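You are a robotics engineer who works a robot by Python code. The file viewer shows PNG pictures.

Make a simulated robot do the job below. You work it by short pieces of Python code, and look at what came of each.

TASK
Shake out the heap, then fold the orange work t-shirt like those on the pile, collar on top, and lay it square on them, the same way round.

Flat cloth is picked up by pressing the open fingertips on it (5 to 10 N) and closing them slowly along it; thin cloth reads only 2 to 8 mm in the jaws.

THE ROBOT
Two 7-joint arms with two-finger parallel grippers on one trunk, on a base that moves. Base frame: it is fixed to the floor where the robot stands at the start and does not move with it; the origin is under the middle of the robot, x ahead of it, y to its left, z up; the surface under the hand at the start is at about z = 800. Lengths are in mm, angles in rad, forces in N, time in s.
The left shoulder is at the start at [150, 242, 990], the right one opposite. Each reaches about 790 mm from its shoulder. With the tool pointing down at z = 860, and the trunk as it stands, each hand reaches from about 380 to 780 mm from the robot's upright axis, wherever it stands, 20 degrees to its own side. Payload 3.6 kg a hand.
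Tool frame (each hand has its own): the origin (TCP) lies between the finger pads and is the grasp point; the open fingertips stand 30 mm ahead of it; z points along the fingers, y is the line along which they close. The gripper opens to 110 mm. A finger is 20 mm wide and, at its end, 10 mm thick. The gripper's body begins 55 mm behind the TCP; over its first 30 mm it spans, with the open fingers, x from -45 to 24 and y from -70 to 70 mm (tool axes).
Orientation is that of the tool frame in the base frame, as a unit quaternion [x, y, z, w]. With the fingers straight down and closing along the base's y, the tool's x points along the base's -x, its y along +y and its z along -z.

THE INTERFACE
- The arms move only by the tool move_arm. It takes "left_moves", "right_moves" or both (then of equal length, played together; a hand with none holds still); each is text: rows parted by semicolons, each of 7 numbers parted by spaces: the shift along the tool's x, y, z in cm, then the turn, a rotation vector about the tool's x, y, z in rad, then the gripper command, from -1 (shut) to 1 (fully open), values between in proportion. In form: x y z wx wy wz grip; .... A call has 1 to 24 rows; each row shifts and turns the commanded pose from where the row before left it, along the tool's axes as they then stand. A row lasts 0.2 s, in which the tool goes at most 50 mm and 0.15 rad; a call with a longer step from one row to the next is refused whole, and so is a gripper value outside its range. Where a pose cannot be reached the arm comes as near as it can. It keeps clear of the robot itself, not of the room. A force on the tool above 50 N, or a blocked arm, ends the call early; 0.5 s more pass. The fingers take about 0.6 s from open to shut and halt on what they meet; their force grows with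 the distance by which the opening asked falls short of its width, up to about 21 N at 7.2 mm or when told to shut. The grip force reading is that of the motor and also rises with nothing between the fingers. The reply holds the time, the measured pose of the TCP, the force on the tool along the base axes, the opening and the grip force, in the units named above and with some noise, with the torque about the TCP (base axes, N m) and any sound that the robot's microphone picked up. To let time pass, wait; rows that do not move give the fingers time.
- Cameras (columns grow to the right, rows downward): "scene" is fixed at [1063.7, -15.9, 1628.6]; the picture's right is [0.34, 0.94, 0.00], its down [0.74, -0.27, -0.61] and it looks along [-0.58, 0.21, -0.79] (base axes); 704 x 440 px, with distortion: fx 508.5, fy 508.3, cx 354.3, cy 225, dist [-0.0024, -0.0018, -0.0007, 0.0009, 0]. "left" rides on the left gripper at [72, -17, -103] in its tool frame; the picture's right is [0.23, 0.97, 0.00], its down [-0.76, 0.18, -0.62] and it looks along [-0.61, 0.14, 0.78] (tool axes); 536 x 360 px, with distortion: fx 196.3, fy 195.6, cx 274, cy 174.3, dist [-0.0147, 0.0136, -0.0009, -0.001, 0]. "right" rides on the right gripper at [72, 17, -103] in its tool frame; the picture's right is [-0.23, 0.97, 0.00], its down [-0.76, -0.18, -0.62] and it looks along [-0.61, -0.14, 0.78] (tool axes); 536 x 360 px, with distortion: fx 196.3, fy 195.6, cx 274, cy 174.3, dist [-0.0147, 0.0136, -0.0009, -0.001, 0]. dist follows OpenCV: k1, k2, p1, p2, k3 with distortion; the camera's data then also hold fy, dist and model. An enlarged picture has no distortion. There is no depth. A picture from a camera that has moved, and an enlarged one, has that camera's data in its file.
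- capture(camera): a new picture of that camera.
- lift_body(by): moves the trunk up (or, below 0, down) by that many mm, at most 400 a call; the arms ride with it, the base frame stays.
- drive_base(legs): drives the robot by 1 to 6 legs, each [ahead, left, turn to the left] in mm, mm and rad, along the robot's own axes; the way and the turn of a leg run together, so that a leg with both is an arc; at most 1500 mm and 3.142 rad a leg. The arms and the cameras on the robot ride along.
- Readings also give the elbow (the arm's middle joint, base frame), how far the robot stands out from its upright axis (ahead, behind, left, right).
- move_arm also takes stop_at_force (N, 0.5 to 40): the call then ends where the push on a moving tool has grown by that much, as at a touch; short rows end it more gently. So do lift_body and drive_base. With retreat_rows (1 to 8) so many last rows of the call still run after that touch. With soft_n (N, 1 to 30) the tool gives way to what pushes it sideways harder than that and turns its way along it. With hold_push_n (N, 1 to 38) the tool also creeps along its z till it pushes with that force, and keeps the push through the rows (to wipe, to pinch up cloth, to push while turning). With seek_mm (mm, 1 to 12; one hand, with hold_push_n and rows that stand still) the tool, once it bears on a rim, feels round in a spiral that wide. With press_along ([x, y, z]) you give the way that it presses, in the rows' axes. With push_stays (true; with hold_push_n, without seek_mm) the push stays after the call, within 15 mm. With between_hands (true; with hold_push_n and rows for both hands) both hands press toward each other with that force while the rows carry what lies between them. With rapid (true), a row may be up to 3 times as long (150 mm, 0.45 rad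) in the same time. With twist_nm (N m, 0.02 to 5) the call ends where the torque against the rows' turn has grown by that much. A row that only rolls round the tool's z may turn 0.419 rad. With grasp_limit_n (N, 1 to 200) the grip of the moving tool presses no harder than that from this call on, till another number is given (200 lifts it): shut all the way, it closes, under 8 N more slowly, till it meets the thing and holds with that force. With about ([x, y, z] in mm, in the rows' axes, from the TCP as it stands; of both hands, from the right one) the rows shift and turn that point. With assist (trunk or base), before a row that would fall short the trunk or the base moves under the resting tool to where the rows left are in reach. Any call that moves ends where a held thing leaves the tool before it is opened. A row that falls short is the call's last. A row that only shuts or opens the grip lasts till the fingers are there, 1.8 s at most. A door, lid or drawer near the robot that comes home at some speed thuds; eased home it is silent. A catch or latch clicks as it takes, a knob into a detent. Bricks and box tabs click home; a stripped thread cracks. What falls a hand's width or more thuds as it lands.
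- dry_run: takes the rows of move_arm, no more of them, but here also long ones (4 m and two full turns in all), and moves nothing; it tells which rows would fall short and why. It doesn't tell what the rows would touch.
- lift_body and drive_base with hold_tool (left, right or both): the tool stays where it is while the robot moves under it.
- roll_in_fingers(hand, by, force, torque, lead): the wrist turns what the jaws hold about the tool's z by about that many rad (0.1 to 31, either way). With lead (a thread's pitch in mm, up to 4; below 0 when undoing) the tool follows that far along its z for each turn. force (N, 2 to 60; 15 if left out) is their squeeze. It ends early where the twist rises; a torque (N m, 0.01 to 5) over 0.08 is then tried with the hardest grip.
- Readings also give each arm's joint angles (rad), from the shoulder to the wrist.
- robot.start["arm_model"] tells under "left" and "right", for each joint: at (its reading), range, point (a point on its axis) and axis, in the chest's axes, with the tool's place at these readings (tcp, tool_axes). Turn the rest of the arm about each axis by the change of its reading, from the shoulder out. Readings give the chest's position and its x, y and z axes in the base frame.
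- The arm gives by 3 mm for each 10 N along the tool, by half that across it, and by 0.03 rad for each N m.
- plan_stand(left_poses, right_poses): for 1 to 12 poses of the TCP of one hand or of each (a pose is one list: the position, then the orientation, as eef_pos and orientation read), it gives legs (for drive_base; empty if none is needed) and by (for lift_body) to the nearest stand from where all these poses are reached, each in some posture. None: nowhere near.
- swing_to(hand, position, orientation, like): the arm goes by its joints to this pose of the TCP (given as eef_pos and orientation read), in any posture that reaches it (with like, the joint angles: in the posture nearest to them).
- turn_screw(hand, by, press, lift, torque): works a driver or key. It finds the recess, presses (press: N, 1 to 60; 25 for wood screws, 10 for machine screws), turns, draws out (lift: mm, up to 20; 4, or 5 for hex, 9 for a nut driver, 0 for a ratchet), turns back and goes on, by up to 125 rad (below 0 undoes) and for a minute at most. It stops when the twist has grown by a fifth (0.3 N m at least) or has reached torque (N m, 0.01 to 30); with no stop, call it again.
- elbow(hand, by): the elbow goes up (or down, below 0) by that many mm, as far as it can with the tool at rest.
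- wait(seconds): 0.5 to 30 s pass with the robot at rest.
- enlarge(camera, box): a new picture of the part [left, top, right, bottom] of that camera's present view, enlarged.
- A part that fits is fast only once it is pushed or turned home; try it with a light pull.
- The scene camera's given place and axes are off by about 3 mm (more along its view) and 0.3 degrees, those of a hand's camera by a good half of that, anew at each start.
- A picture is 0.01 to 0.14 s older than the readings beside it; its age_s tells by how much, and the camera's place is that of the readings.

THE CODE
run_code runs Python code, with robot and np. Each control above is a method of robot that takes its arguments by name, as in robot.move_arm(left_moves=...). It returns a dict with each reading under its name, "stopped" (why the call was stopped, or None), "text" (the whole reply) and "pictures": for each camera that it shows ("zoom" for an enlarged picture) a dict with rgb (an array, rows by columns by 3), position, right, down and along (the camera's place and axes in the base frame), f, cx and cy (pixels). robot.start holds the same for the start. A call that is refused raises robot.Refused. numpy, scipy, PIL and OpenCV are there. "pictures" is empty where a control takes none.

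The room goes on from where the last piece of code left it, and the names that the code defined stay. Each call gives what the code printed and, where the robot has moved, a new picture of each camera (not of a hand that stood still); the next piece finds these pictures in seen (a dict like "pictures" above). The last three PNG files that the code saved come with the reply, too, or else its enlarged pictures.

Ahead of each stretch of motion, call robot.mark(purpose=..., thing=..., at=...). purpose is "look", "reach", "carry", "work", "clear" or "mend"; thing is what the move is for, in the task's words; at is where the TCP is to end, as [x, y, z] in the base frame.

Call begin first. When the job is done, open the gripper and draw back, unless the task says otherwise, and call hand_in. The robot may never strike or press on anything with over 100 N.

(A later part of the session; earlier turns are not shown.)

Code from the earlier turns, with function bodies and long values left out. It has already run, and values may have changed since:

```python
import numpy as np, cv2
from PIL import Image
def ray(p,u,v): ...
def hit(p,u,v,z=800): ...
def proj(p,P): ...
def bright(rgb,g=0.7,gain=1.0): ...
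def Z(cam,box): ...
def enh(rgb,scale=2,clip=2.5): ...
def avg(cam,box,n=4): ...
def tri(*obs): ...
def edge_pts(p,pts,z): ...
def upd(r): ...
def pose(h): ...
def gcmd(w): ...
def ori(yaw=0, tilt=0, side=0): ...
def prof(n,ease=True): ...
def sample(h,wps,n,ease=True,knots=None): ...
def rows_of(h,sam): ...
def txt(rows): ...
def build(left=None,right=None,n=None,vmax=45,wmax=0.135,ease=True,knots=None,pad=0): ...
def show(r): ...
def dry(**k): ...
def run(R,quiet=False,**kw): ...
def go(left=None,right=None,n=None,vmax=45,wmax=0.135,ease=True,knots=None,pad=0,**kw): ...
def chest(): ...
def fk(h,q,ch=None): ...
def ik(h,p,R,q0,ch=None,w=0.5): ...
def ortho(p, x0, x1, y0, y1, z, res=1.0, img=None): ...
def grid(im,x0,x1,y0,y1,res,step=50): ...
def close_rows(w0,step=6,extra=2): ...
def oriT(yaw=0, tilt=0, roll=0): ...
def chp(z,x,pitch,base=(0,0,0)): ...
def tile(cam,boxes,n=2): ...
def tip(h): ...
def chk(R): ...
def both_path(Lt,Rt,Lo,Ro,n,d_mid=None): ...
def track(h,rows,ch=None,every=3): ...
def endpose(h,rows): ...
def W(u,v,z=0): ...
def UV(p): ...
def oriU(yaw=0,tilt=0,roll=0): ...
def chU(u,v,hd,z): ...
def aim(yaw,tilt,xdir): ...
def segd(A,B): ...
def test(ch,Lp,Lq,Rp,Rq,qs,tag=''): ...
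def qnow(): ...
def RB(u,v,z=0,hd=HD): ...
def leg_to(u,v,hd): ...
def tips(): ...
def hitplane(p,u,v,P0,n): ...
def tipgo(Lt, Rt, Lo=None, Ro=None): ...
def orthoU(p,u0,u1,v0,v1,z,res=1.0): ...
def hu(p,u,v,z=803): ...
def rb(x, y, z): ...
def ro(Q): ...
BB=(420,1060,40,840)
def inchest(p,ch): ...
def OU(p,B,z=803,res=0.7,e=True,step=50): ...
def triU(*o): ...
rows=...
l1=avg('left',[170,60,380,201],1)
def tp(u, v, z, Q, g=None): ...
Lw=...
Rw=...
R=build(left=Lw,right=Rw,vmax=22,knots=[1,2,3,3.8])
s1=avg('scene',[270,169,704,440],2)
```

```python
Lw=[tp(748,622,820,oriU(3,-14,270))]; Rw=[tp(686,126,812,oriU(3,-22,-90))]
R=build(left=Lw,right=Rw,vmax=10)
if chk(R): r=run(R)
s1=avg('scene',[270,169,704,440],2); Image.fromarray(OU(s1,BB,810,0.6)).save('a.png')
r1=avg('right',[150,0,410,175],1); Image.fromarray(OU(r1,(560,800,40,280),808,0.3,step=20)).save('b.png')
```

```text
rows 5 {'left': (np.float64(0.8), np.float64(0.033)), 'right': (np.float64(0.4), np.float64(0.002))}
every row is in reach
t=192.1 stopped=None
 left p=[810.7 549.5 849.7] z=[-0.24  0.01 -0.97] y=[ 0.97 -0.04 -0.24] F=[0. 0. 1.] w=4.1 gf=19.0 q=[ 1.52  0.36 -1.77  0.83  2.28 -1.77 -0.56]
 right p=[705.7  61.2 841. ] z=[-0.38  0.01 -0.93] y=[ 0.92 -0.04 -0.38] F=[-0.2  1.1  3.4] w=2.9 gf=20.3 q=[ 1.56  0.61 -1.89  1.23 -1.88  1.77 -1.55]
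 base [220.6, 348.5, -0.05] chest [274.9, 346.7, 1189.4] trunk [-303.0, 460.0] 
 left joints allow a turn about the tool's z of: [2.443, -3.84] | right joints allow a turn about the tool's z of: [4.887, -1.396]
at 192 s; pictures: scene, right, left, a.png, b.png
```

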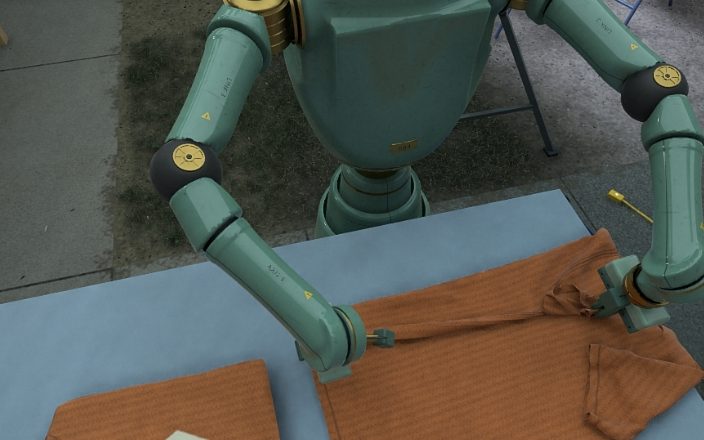

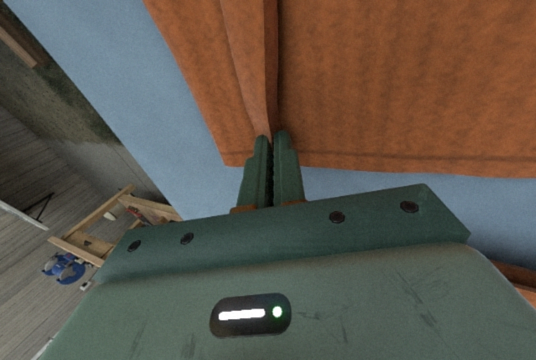

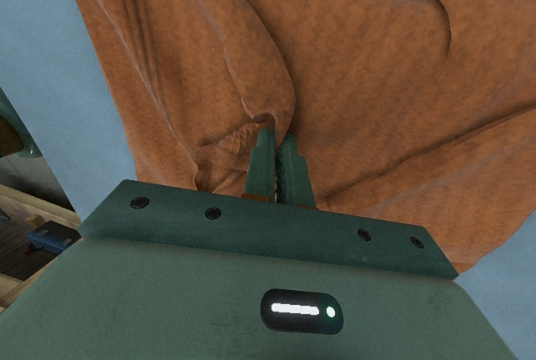

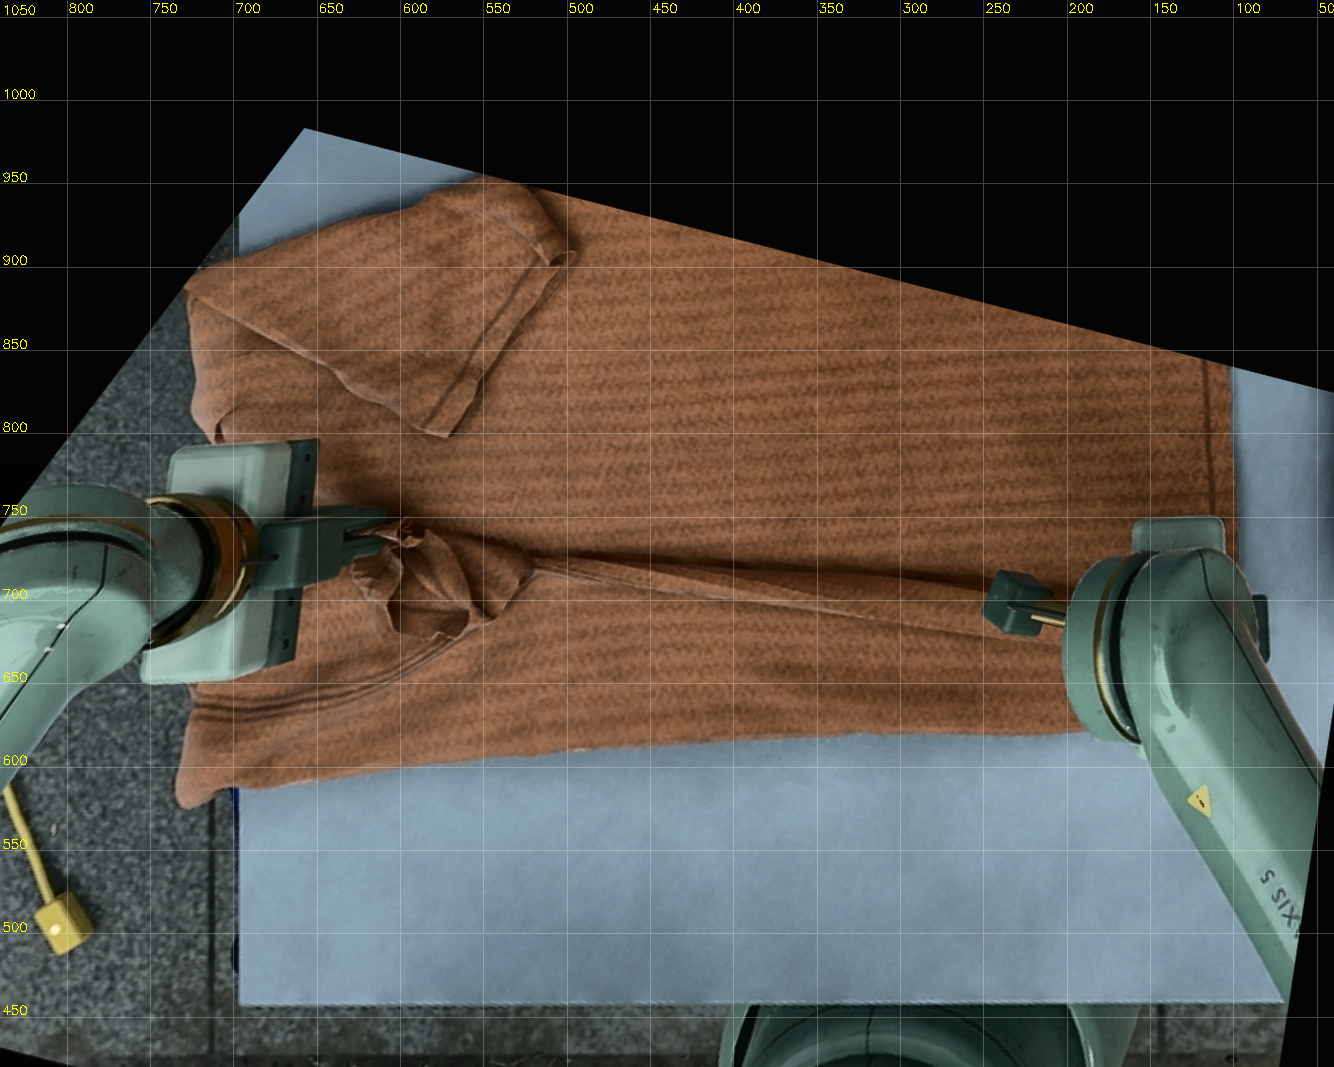

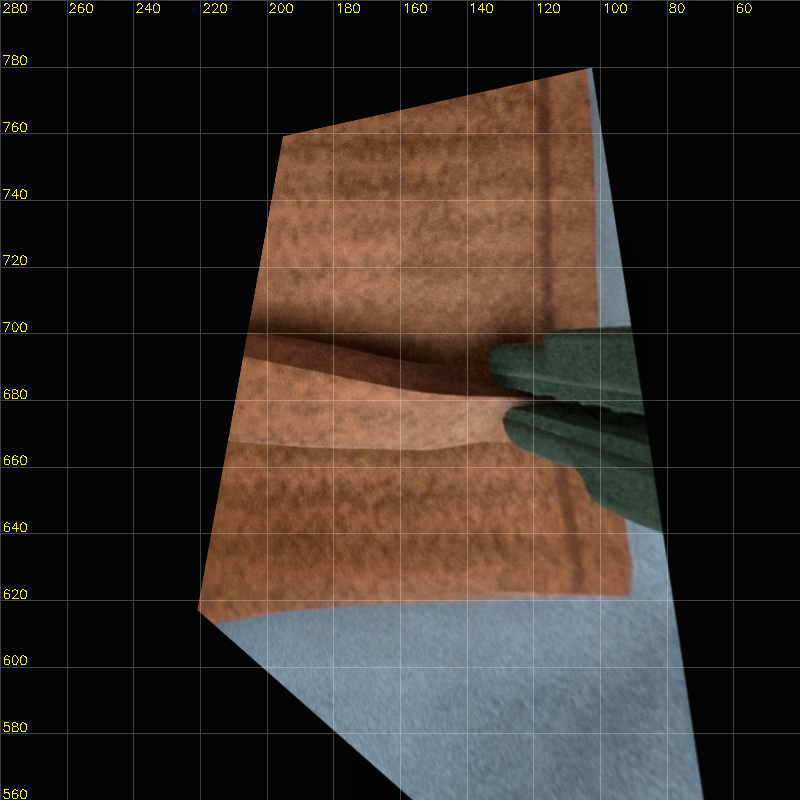

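```python
Ql=pose('left')[1]; Qr=pose('right')[1]
Lw=[tp(755,622,835,Ql,gcmd(24)),tp(757,620,880,oriU(3,-8,270),gcmd(30)),tp(720,605,935,oriU(0,0,250),gcmd(30))]
Rw=[tp(712,126,820,Qr,gcmd(20)),tp(750,130,860,oriU(3,-12,-90),gcmd(30)),tp(850,160,935,oriU(3,4,-90),gcmd(36))]
R=build(left=Lw,right=Rw,vmax=25,knots=[1,2,4])
o={'left':np.vstack([np.r_[np.zeros(6),gcmd(22)],R['left']]),'right':np.vstack([np.r_[0,0,-0.3,0,0,0,gcmd(16)],R['right']])}
if chk(o):
    robot.mark(purpose='clear',thing='near side of the orange t-shirt',at=list(Lw[-1][0]))
    r=run(o)
s1=avg('scene',[270,169,704,440],2); Image.fromarray(OU(s1,BB,810,0.6)).save('a.png')
```

```text
rows 15 {'left': (np.float64(1.9), np.float64(0.077)), 'right': (np.float64(2.3), np.float64(0.065))}
every row is in reach
t=195.6 stopped=None
 left p=[774.5 535.  964.9] z=[ 0.  0. -1.] y=[ 0.9  -0.43  0.  ] F=[-0.3  0.2  0.6] w=31.1 gf=0.1 q=[ 1.74  0.66 -1.71  1.53  2.13 -1.74 -0.56]
 right p=[861.1  78.5 966.6] z=[ 0.07 -0.   -1.  ] y=[ 1.   -0.04  0.07] F=[-0.2  0.6  0.2] w=36.0 gf=0.1 q=[ 1.75  0.42 -1.79  0.9  -1.94  1.64 -1.6 ]
 base [220.6, 348.5, -0.05] chest [275.2, 346.3, 1190.0] trunk [-303.0, 460.0] 
 left joints allow a turn about the tool's z of: [2.618, -4.014] | right joints allow a turn about the tool's z of: [4.712, -1.396]
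at 196 s; pictures: scene, right, left, a.png
```

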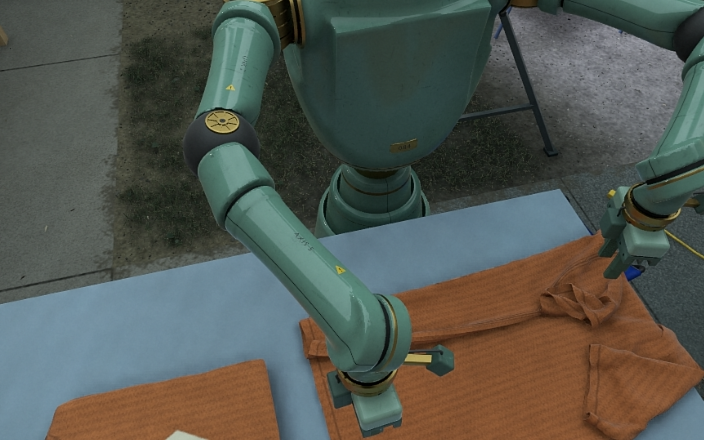

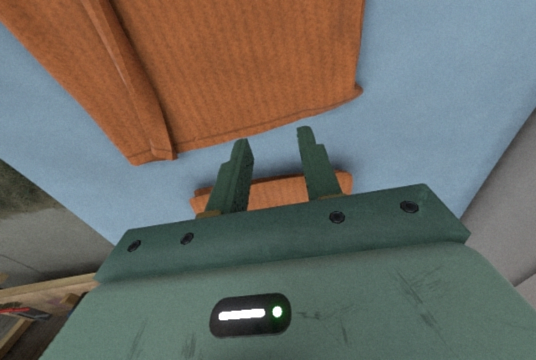

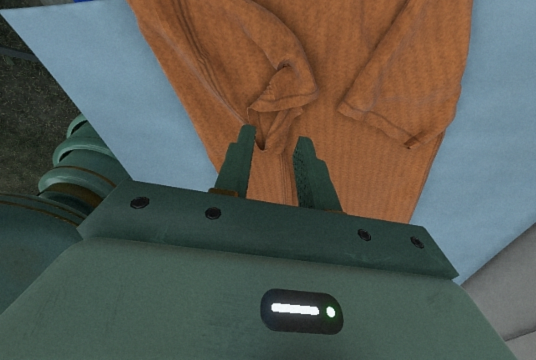

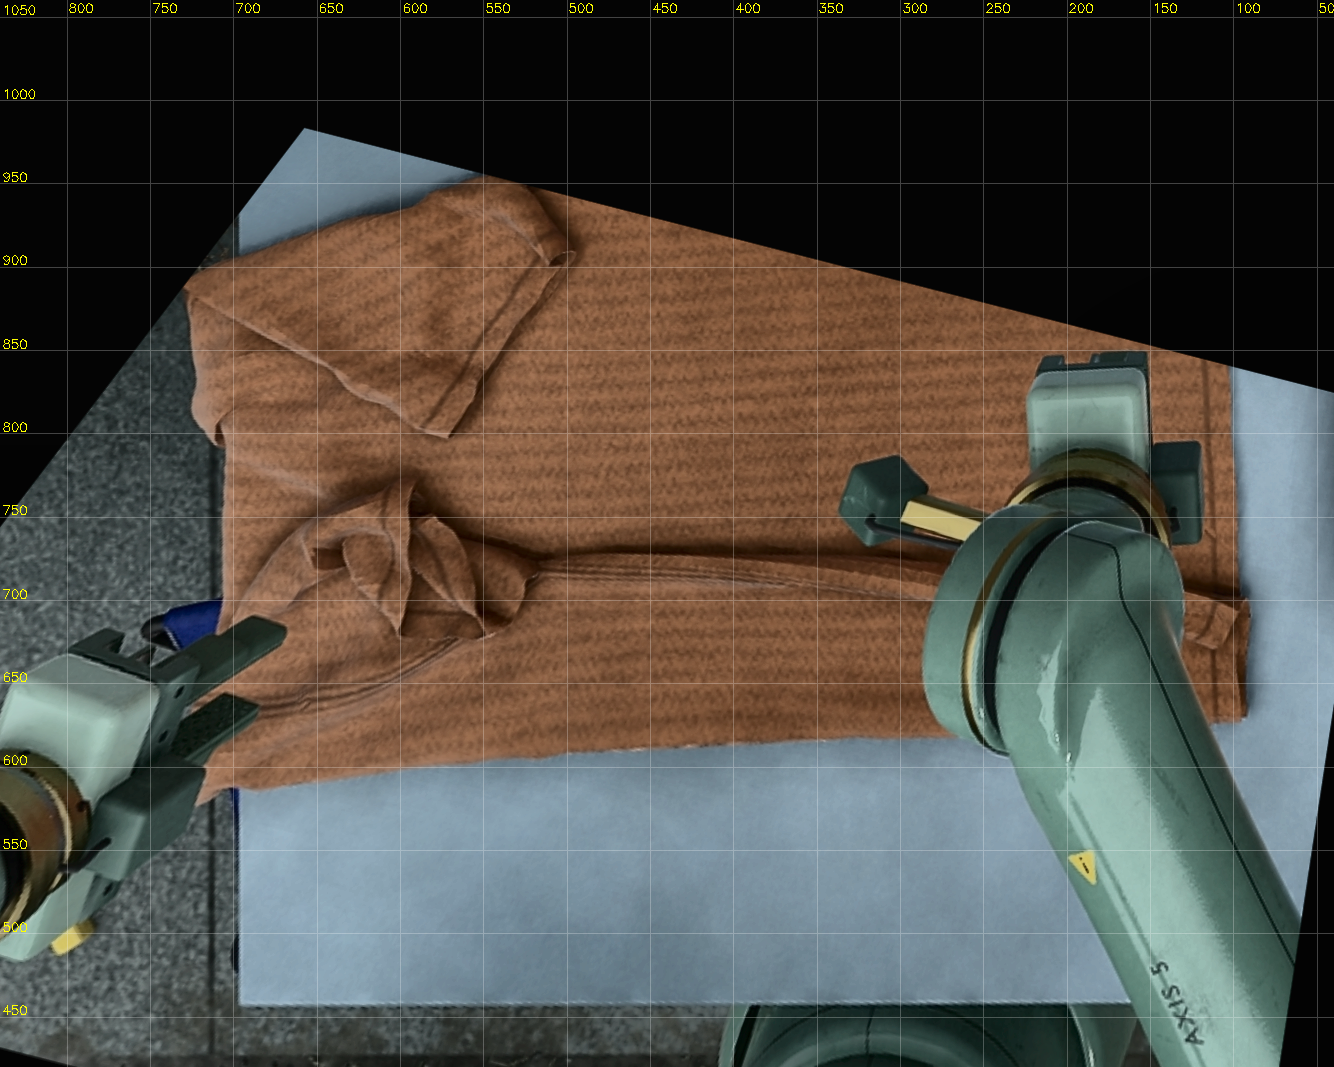

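```python
lA=avg('left',[300,20,500,154],2); rA=avg('right',[230,20,410,141],2); rW=avg('right',[0,0,400,269],2); sA=avg('scene',[570,320,704,404],2)
for hd in (4,7):
    qs=qnow(); test(chU(283,366,hd,1165),W(815,605,835),oriU(0,0,240),W(950,140,833),oriU(3,0,-90),qs,hd)
print(W(283,366))
Image.fromarray(OU(rW,(580,1040,40,340),803,0.4,step=20)).save('a.png')
Image.fromarray(np.vstack([enh(lA['rgb'],2),enh(rA['rgb'],2)])).save('b.png')
```

```text
4 L [ 1.5  0.6 -1.7  1.5  1.9 -1.6 -0.8] e0 R [ 1.6  0.4 -1.8  0.7 -1.9  1.5 -1.7] e0 gap 483 elbz 1105.0 1103.0
7 L [ 1.5  0.5 -1.7  1.4  1.9 -1.6 -0.9] e0 R [ 1.6  0.5 -1.8  0.8 -1.9  1.5 -1.6] e0 gap 483 elbz 1102.0 1108.0
[316.188 337.743   0.   ]
at 196 s; pictures: a.png, b.png
```

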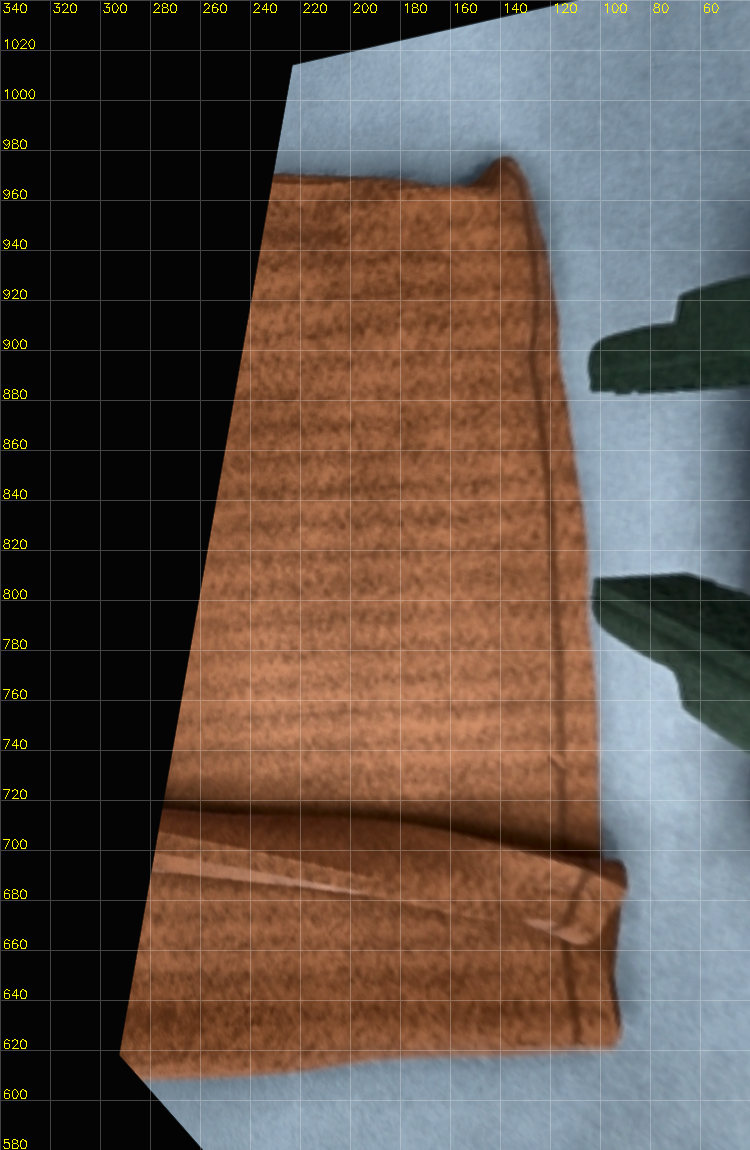

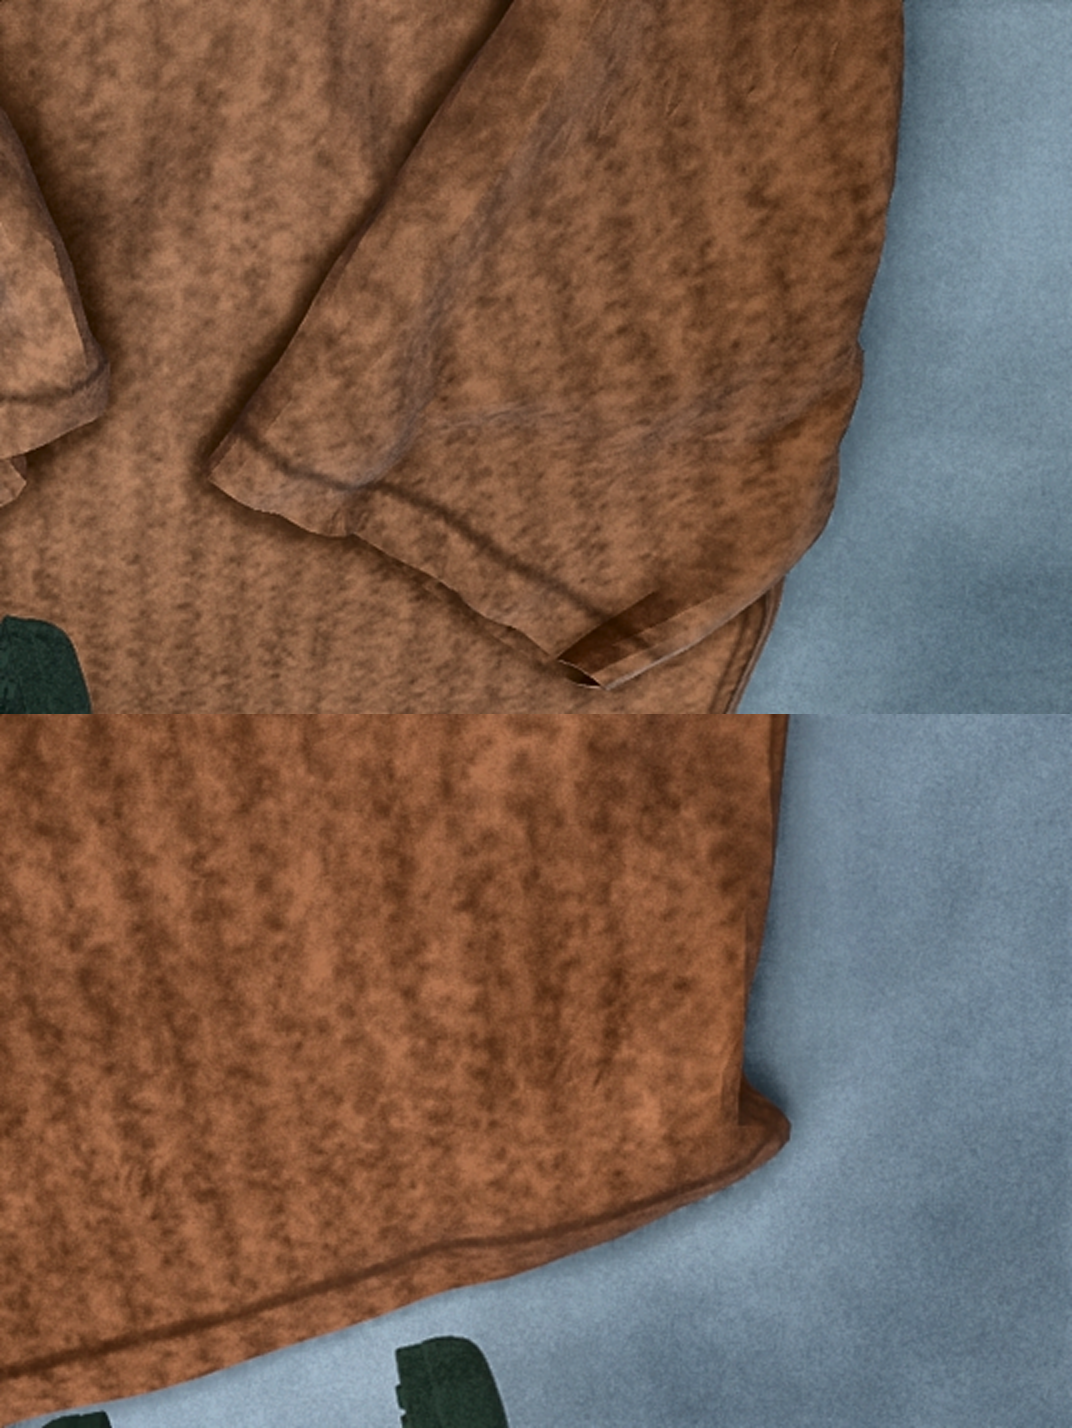

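```python
robot.mark(purpose='reach',thing='far sleeve and hem corner of the orange t-shirt',at=list(W(815,612,940)))
lg=leg_to(283,366,5); print(lg)
r=upd(robot.drive_base(legs=[lg])); show(r); tips()
if not r['stopped']:
    r=upd(robot.lift_body(by=-25)); show(r); tips()
lB=avg('left',[180,20,400,168],2); rB=avg('right',[170,20,370,154],2)
Image.fromarray(np.vstack([enh(lB['rgb'],2),enh(rB['rgb'],2)])).save('b.png')
Image.fromarray(np.hstack([OU(lB,(740,960,500,720),812,0.35,step=20),OU(lA,(740,960,500,720),812,0.35,step=20)])).save('a.png')
Image.fromarray(np.hstack([OU(rB,(880,1020,100,240),805,0.25,step=10),OU(rA,(880,1020,100,240),805,0.25,step=10)])).save('c.png')
```

```text
[95.86270965300584, -8.030239801549634, 0.043018682992022675]
t=197.8 stopped=None
 left p=[861.7 547.3 965. ] z=[ 0.  0. -1.] y=[ 0.92 -0.39  0.  ] F=[-0.2 -0.1  0.6] w=31.1 gf=0.0 q=[ 1.74  0.66 -1.71  1.53  2.13 -1.74 -0.56]
 right p=[967.6  95.1 966.7] z=[ 0.07  0.   -1.  ] y=[1.   0.   0.07] F=[-0.3  0.3  0.8] w=36.0 gf=0.0 q=[ 1.75  0.43 -1.79  0.91 -1.94  1.64 -1.59]
 base [321.2, 340.7, -0.006] chest [371.0, 338.2, 1190.4] trunk [-304.0, 460.0] 
 
tipsUV [806. 626. 945.] [956. 186. 947.] d 465 baseUV [288. 369.] hd 5.1
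t=198.8 stopped=None
 left p=[861.8 547.3 940.6] z=[ 0.  0. -1.] y=[ 0.92 -0.39  0.  ] F=[ 0.  -0.3  0.5] w=31.1 gf=0.0 q=[ 1.64  0.68 -1.52  1.58  2.1  -1.9  -0.47]
 right p=[967.6  95.  942.1] z=[ 0.07  0.   -1.  ] y=[1.   0.   0.07] F=[-0.2  0.3  0.4] w=36.0 gf=0.1 q=[ 1.82  0.45 -1.87  0.98 -1.86  1.59 -1.54]
 base [321.2, 340.7, -0.006] chest [379.4, 337.9, 1165.2] trunk [-279.0, 485.0] 
 
tipsUV [806. 626. 921.] [956. 186. 922.] d 465 baseUV [288. 369.] hd 5.1
at 199 s; pictures: scene, right, left, b.png, a.png, c.png
```

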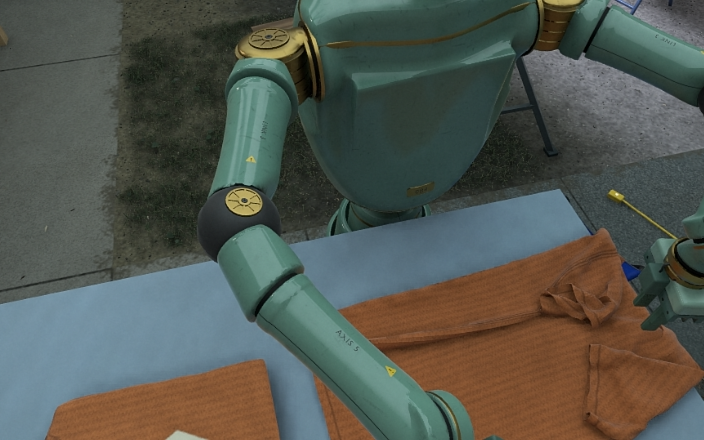

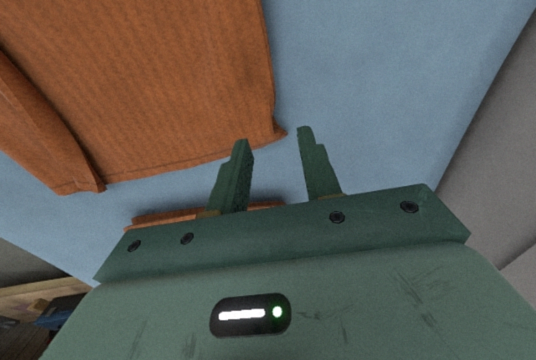

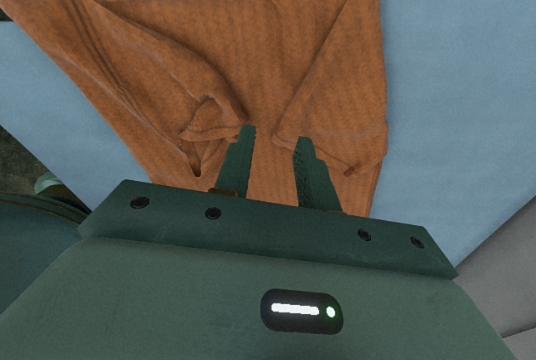

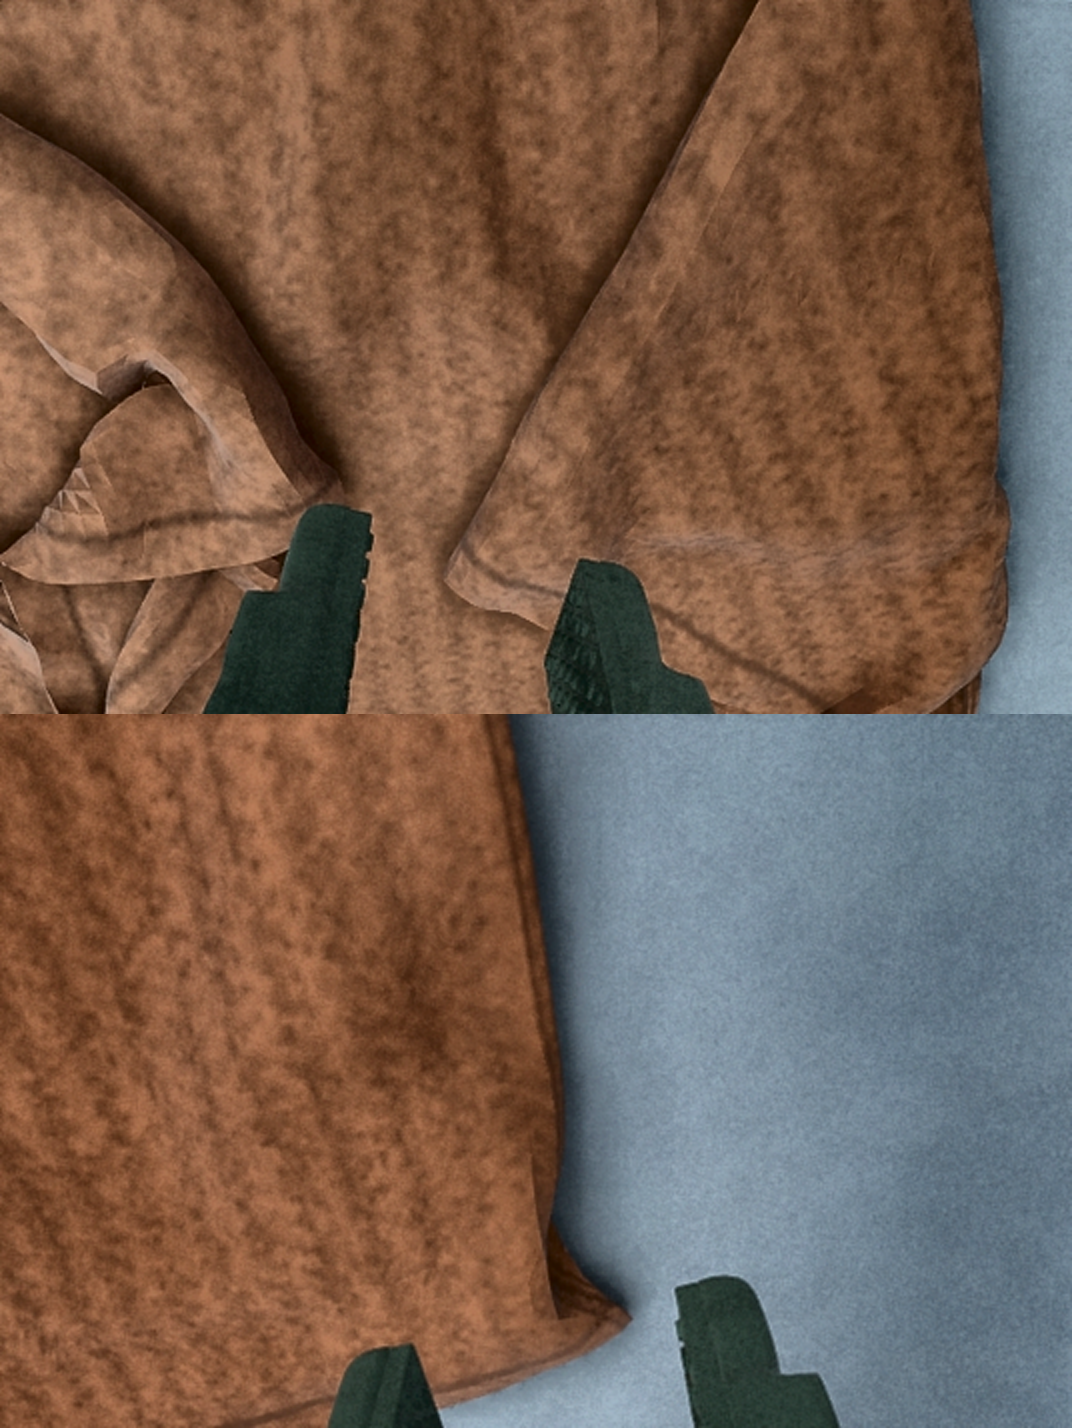

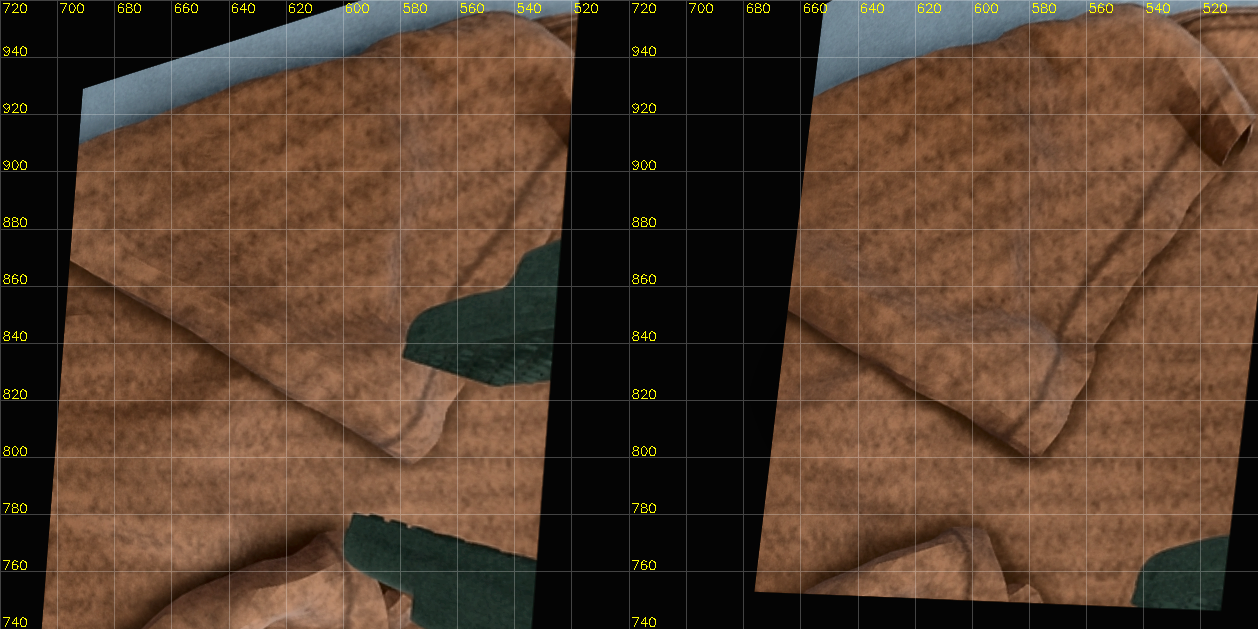

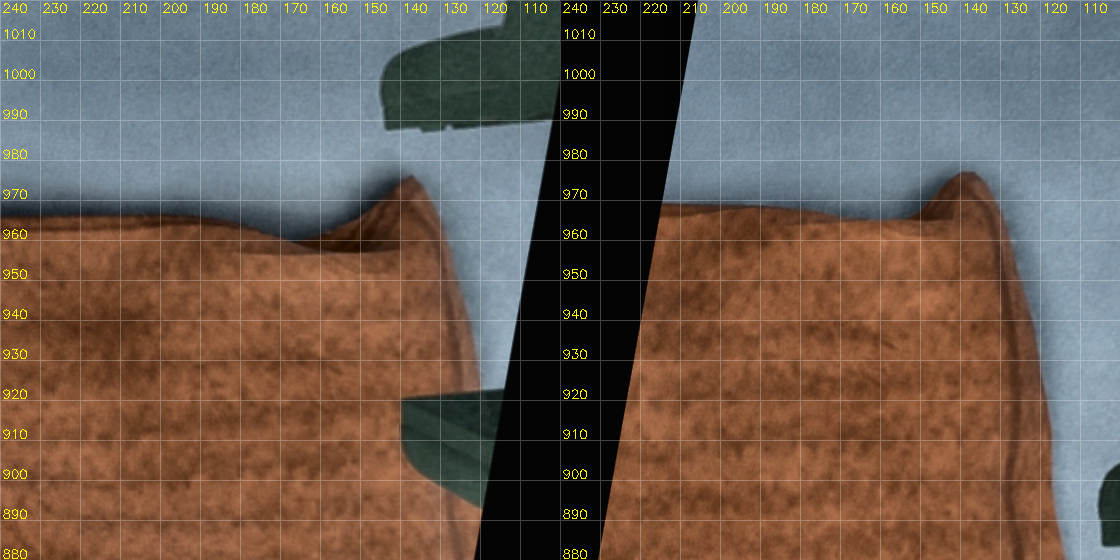

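```python
Lw=[tp(836,600,850,oriU(0,0,240),gcmd(30)),tp(838,598,811,oriU(0,0,240),gcmd(30))]
Rw=[tp(949,170,850,oriU(3,0,-90),gcmd(36)),tp(949,168,807,oriU(3,0,-90),gcmd(36))]
R=build(left=Lw,right=Rw,vmax=20)
if chk(R):
    robot.mark(purpose='reach',thing='far sleeve and hem corner of the orange t-shirt',at=list(Lw[-1][0]))
    r=run(R)
l1=avg('left',[190,80,370,201],1); r1=avg('right',[190,80,370,201],1)
Image.fromarray(np.vstack([enh(l1['rgb'],2),enh(r1['rgb'],2)])).save('b.png')
```

```text
rows 8 {'left': (np.float64(1.9), np.float64(0.056)), 'right': (np.float64(1.8), np.float64(0.022))}
every row is in reach
t=201.2 stopped=None
 left p=[891.3 516.1 840.4] z=[-0. -0. -1.] y=[ 0.82 -0.58 -0.  ] F=[-0.3  0.2  1. ] w=31.1 gf=0.1 q=[ 1.42  0.5  -1.48  1.3   1.85 -1.74 -0.85]
 right p=[961.3  78.  836.5] z=[ 0.  0. -1.] y=[ 1.   -0.04  0.  ] F=[-0.2  0.4  1. ] w=36.0 gf=0.0 q=[ 1.61  0.39 -1.86  0.77 -1.83  1.48 -1.58]
 base [321.2, 340.7, -0.006] chest [379.7, 337.9, 1165.1] trunk [-279.0, 485.0] 
 left joints allow a turn about the tool's z of: [2.094, -4.189] | right joints allow a turn about the tool's z of: [4.712, -1.396]
at 201 s; pictures: scene, right, left, b.png
```

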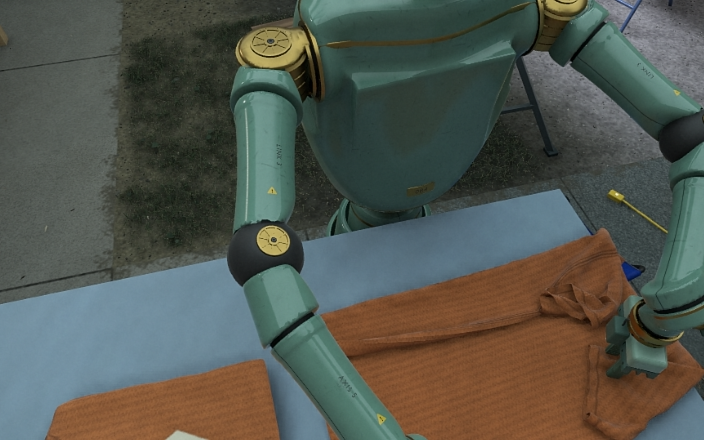

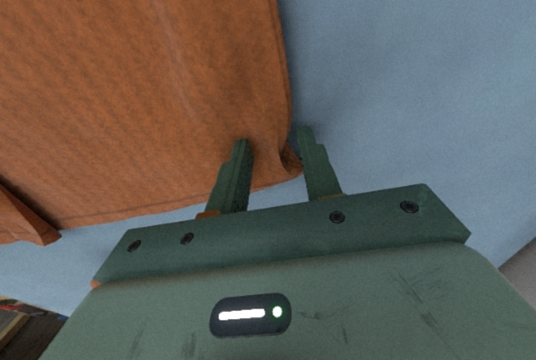

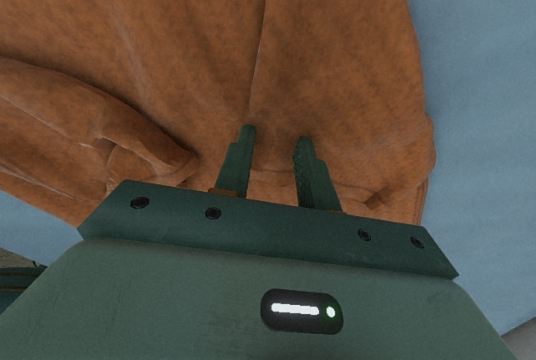

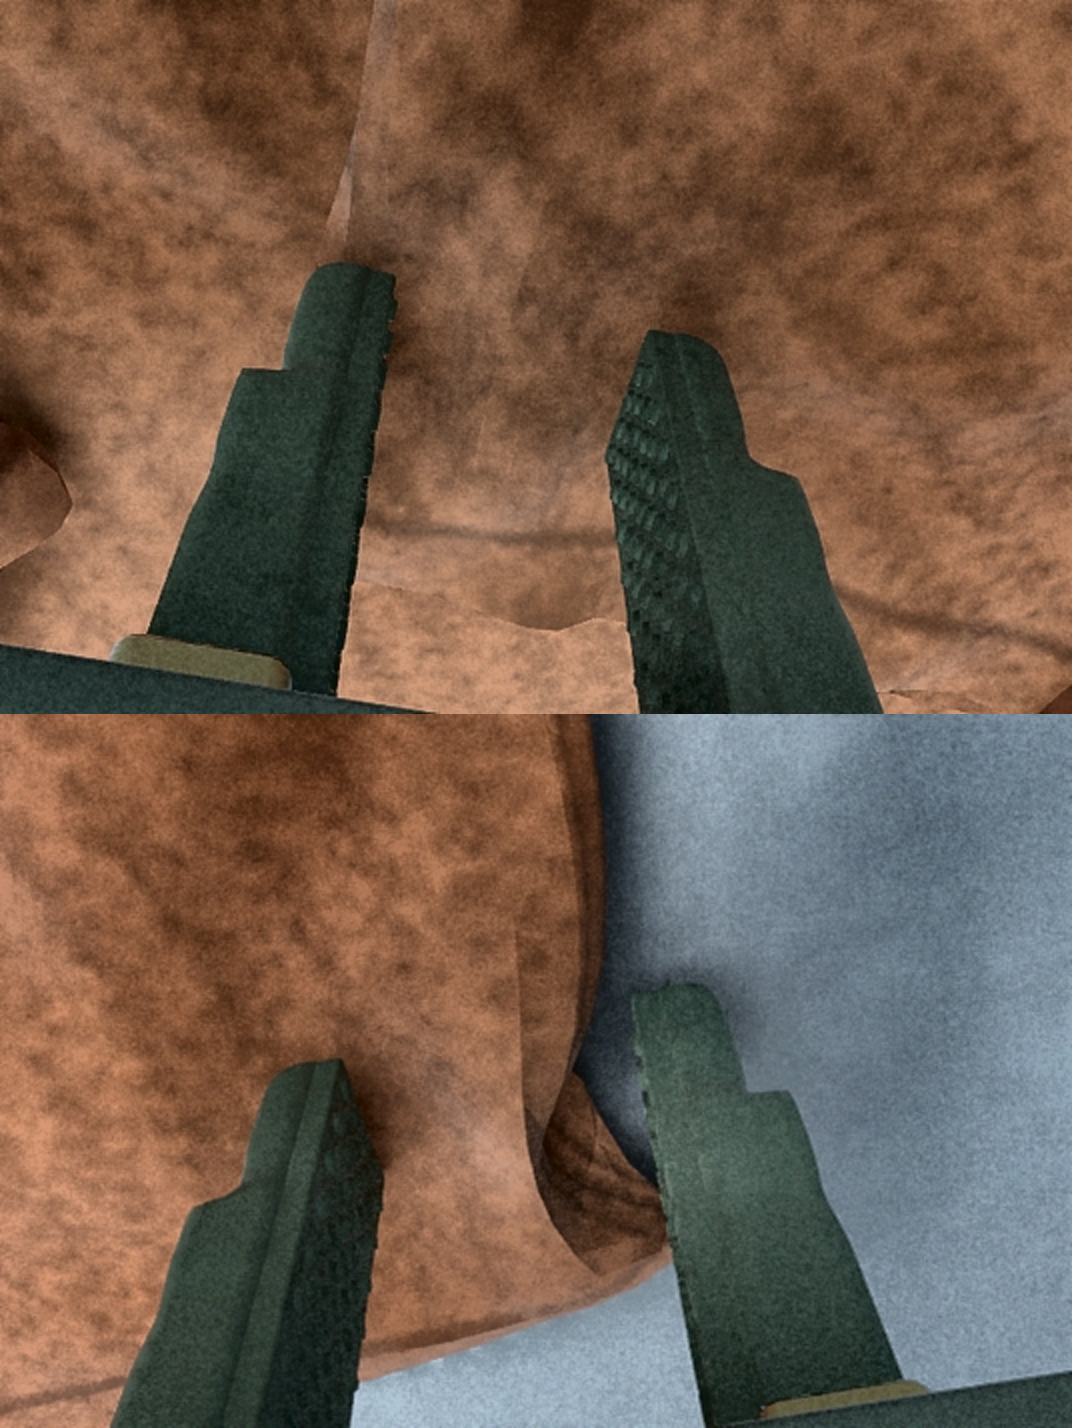

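```python
def pinch_rows(w0,n=4):
    return np.array([np.r_[np.zeros(6),gcmd(w0)]]*4+[np.r_[np.zeros(6),gcmd(w)] for w in np.linspace(w0,8,n+1)[1:]]+[np.r_[np.zeros(6),-1]]*2)
try:
    r=run({'left':pinch_rows(31),'right':pinch_rows(36)},hold_push_n=5)
except robot.Refused as e:
    print('refused',e)
    r=run({'left':pinch_rows(31)},hold_push_n=5); r=run({'right':pinch_rows(36)},hold_push_n=6)
l1=avg('left',[190,80,370,201],1); r1=avg('right',[190,80,370,201],1)
Image.fromarray(np.vstack([enh(l1['rgb'],2),enh(r1['rgb'],2)])).save('b.png')
```

```text
t=205.1 stopped=None
 left p=[890.8 516.4 838.8] z=[ 0. -0. -1.] y=[ 0.81 -0.58  0.  ] F=[-0.1  0.   3.8] w=3.5 gf=13.3 q=[ 1.42  0.5  -1.47  1.3   1.84 -1.73 -0.85]
 right p=[960.4  78.4 833.6] z=[ 0.    0.01 -1.  ] y=[ 1.   -0.04  0.  ] F=[-1.   0.   5.7] w=3.4 gf=15.9 q=[ 1.6   0.38 -1.86  0.76 -1.83  1.47 -1.59]
 base [321.2, 340.7, -0.006] chest [378.9, 337.9, 1165.2] trunk [-279.0, 485.0] 
 left joints allow a turn about the tool's z of: [2.094, -4.014] | right joints allow a turn about the tool's z of: [4.712, -1.396]
at 205 s; pictures: scene, right, left, b.png
```

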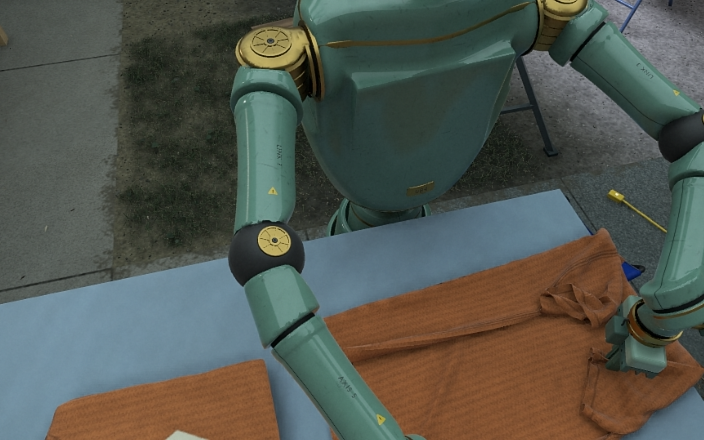

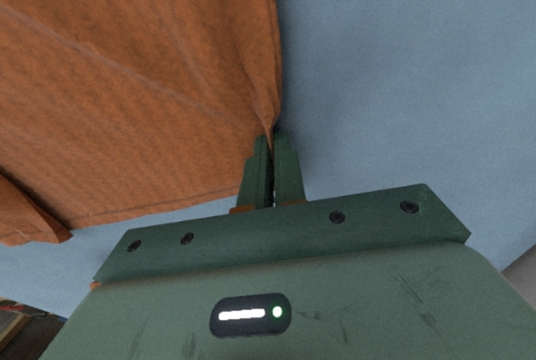

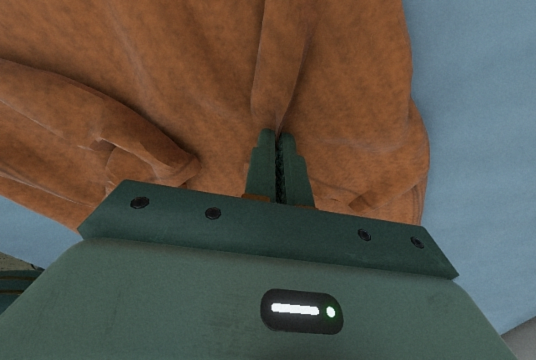

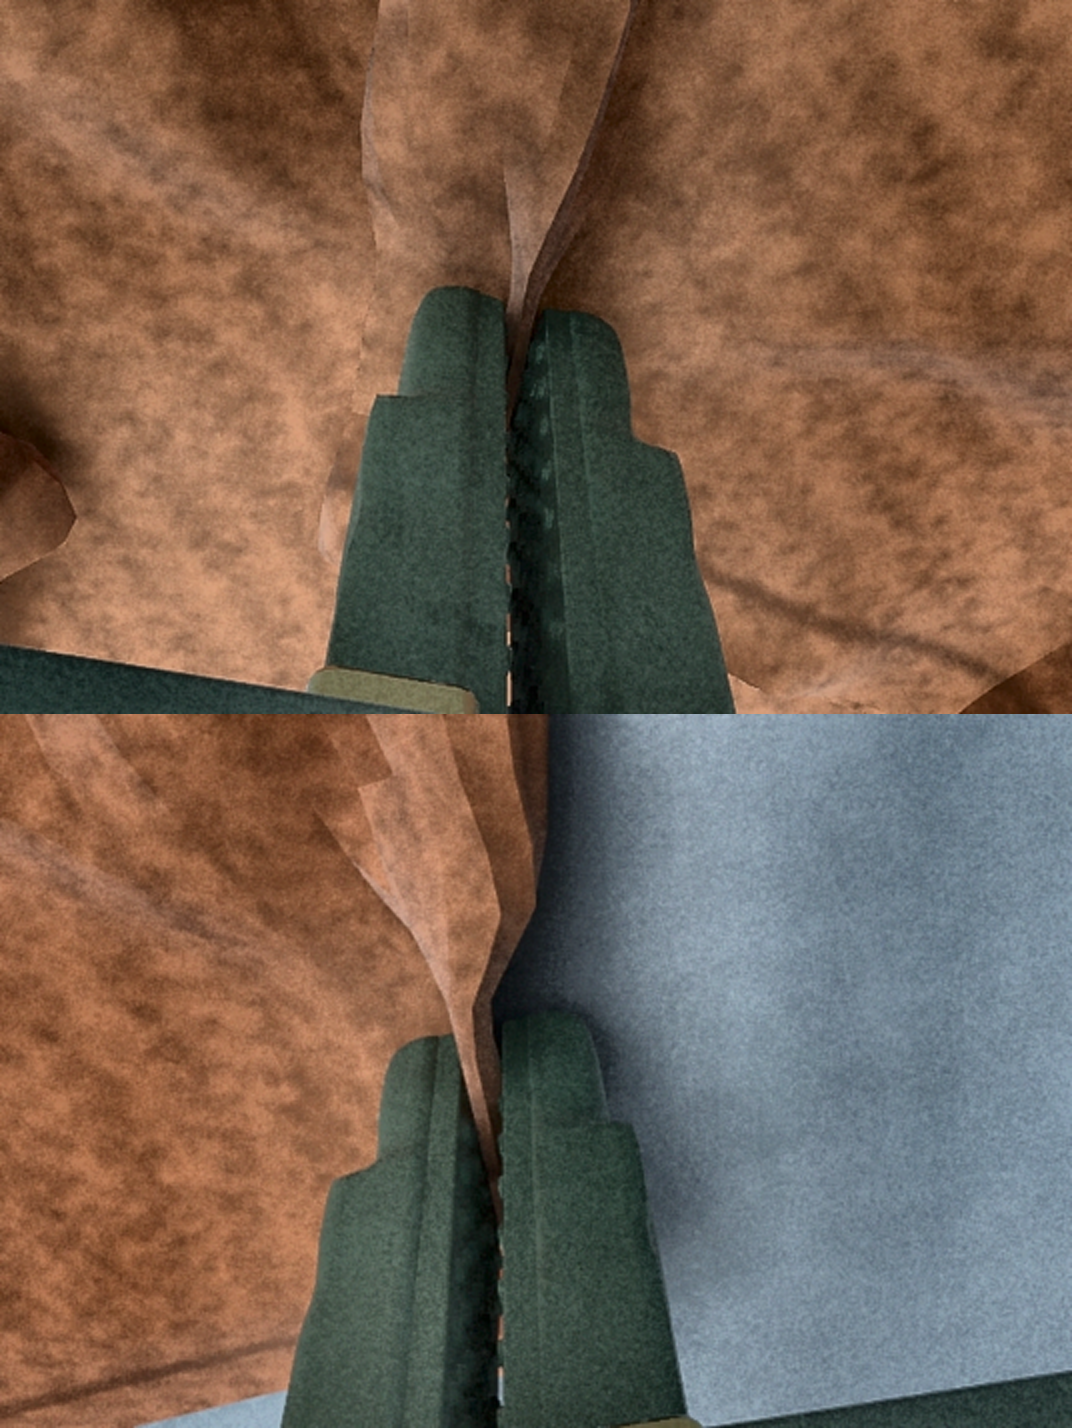

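```python
Lw=[tp(830,610,870,oriU(0,3,240)),tp(795,620,925,oriU(0,8,240)),tp(745,618,905,oriU(0,15,240)),tp(715,612,858,oriU(0,20,240))]
Rw=[tp(936,170,838,oriU(3,3,-90)),tp(895,172,866,oriU(3,10,-90)),tp(858,171,852,oriU(3,18,-90)),tp(836,169,826,oriU(3,24,-90))]
R=build(left=Lw,right=Rw,vmax=20,knots=[1,2,3,3.8])
if chk(R):
    robot.mark(purpose='work',thing='fold the far side of the orange t-shirt onto its back',at=list(Lw[-1][0]))
    r=run(R)
s1=avg('scene',[270,169,704,440],2); Image.fromarray(OU(s1,BB,810,0.6)).save('a.png')
r1=avg('right',[100,0,436,226],1); l1=avg('left',[150,0,536,259],1)
Image.fromarray(np.hstack([OU(l1,(600,1000,450,800),812,0.5,step=20),OU(r1,(600,1000,60,340),808,0.5,step=20)])).save('b.png')
```

```text
rows 19 {'left': (np.float64(1.9), np.float64(0.029)), 'right': (np.float64(1.4), np.float64(0.033))}
every row is in reach
t=209.2 stopped=None
 left p=[758.9 542.3 884.1] z=[ 0.34 -0.03 -0.94] y=[ 0.77 -0.57  0.29] F=[0.  0.  0.5] w=3.4 gf=13.1 q=[ 1.36  0.95 -1.51  2.25  1.43 -1.68 -0.34]
 right p=[836.2  90.6 851.5] z=[ 0.4  -0.03 -0.92] y=[ 0.91 -0.03  0.4 ] F=[0.1 0.5 0.4] w=3.4 gf=16.0 q=[ 1.68  0.89 -1.95  1.95 -2.56  1.25 -0.58]
 base [321.2, 340.7, -0.006] chest [379.7, 337.8, 1165.1] trunk [-279.0, 485.0] 
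 left joints allow a turn about the tool's z of: [2.618, -3.316] | right joints allow a turn about the tool's z of: [4.014, -2.793]
at 209 s; pictures: scene, right, left, a.png, b.png
```

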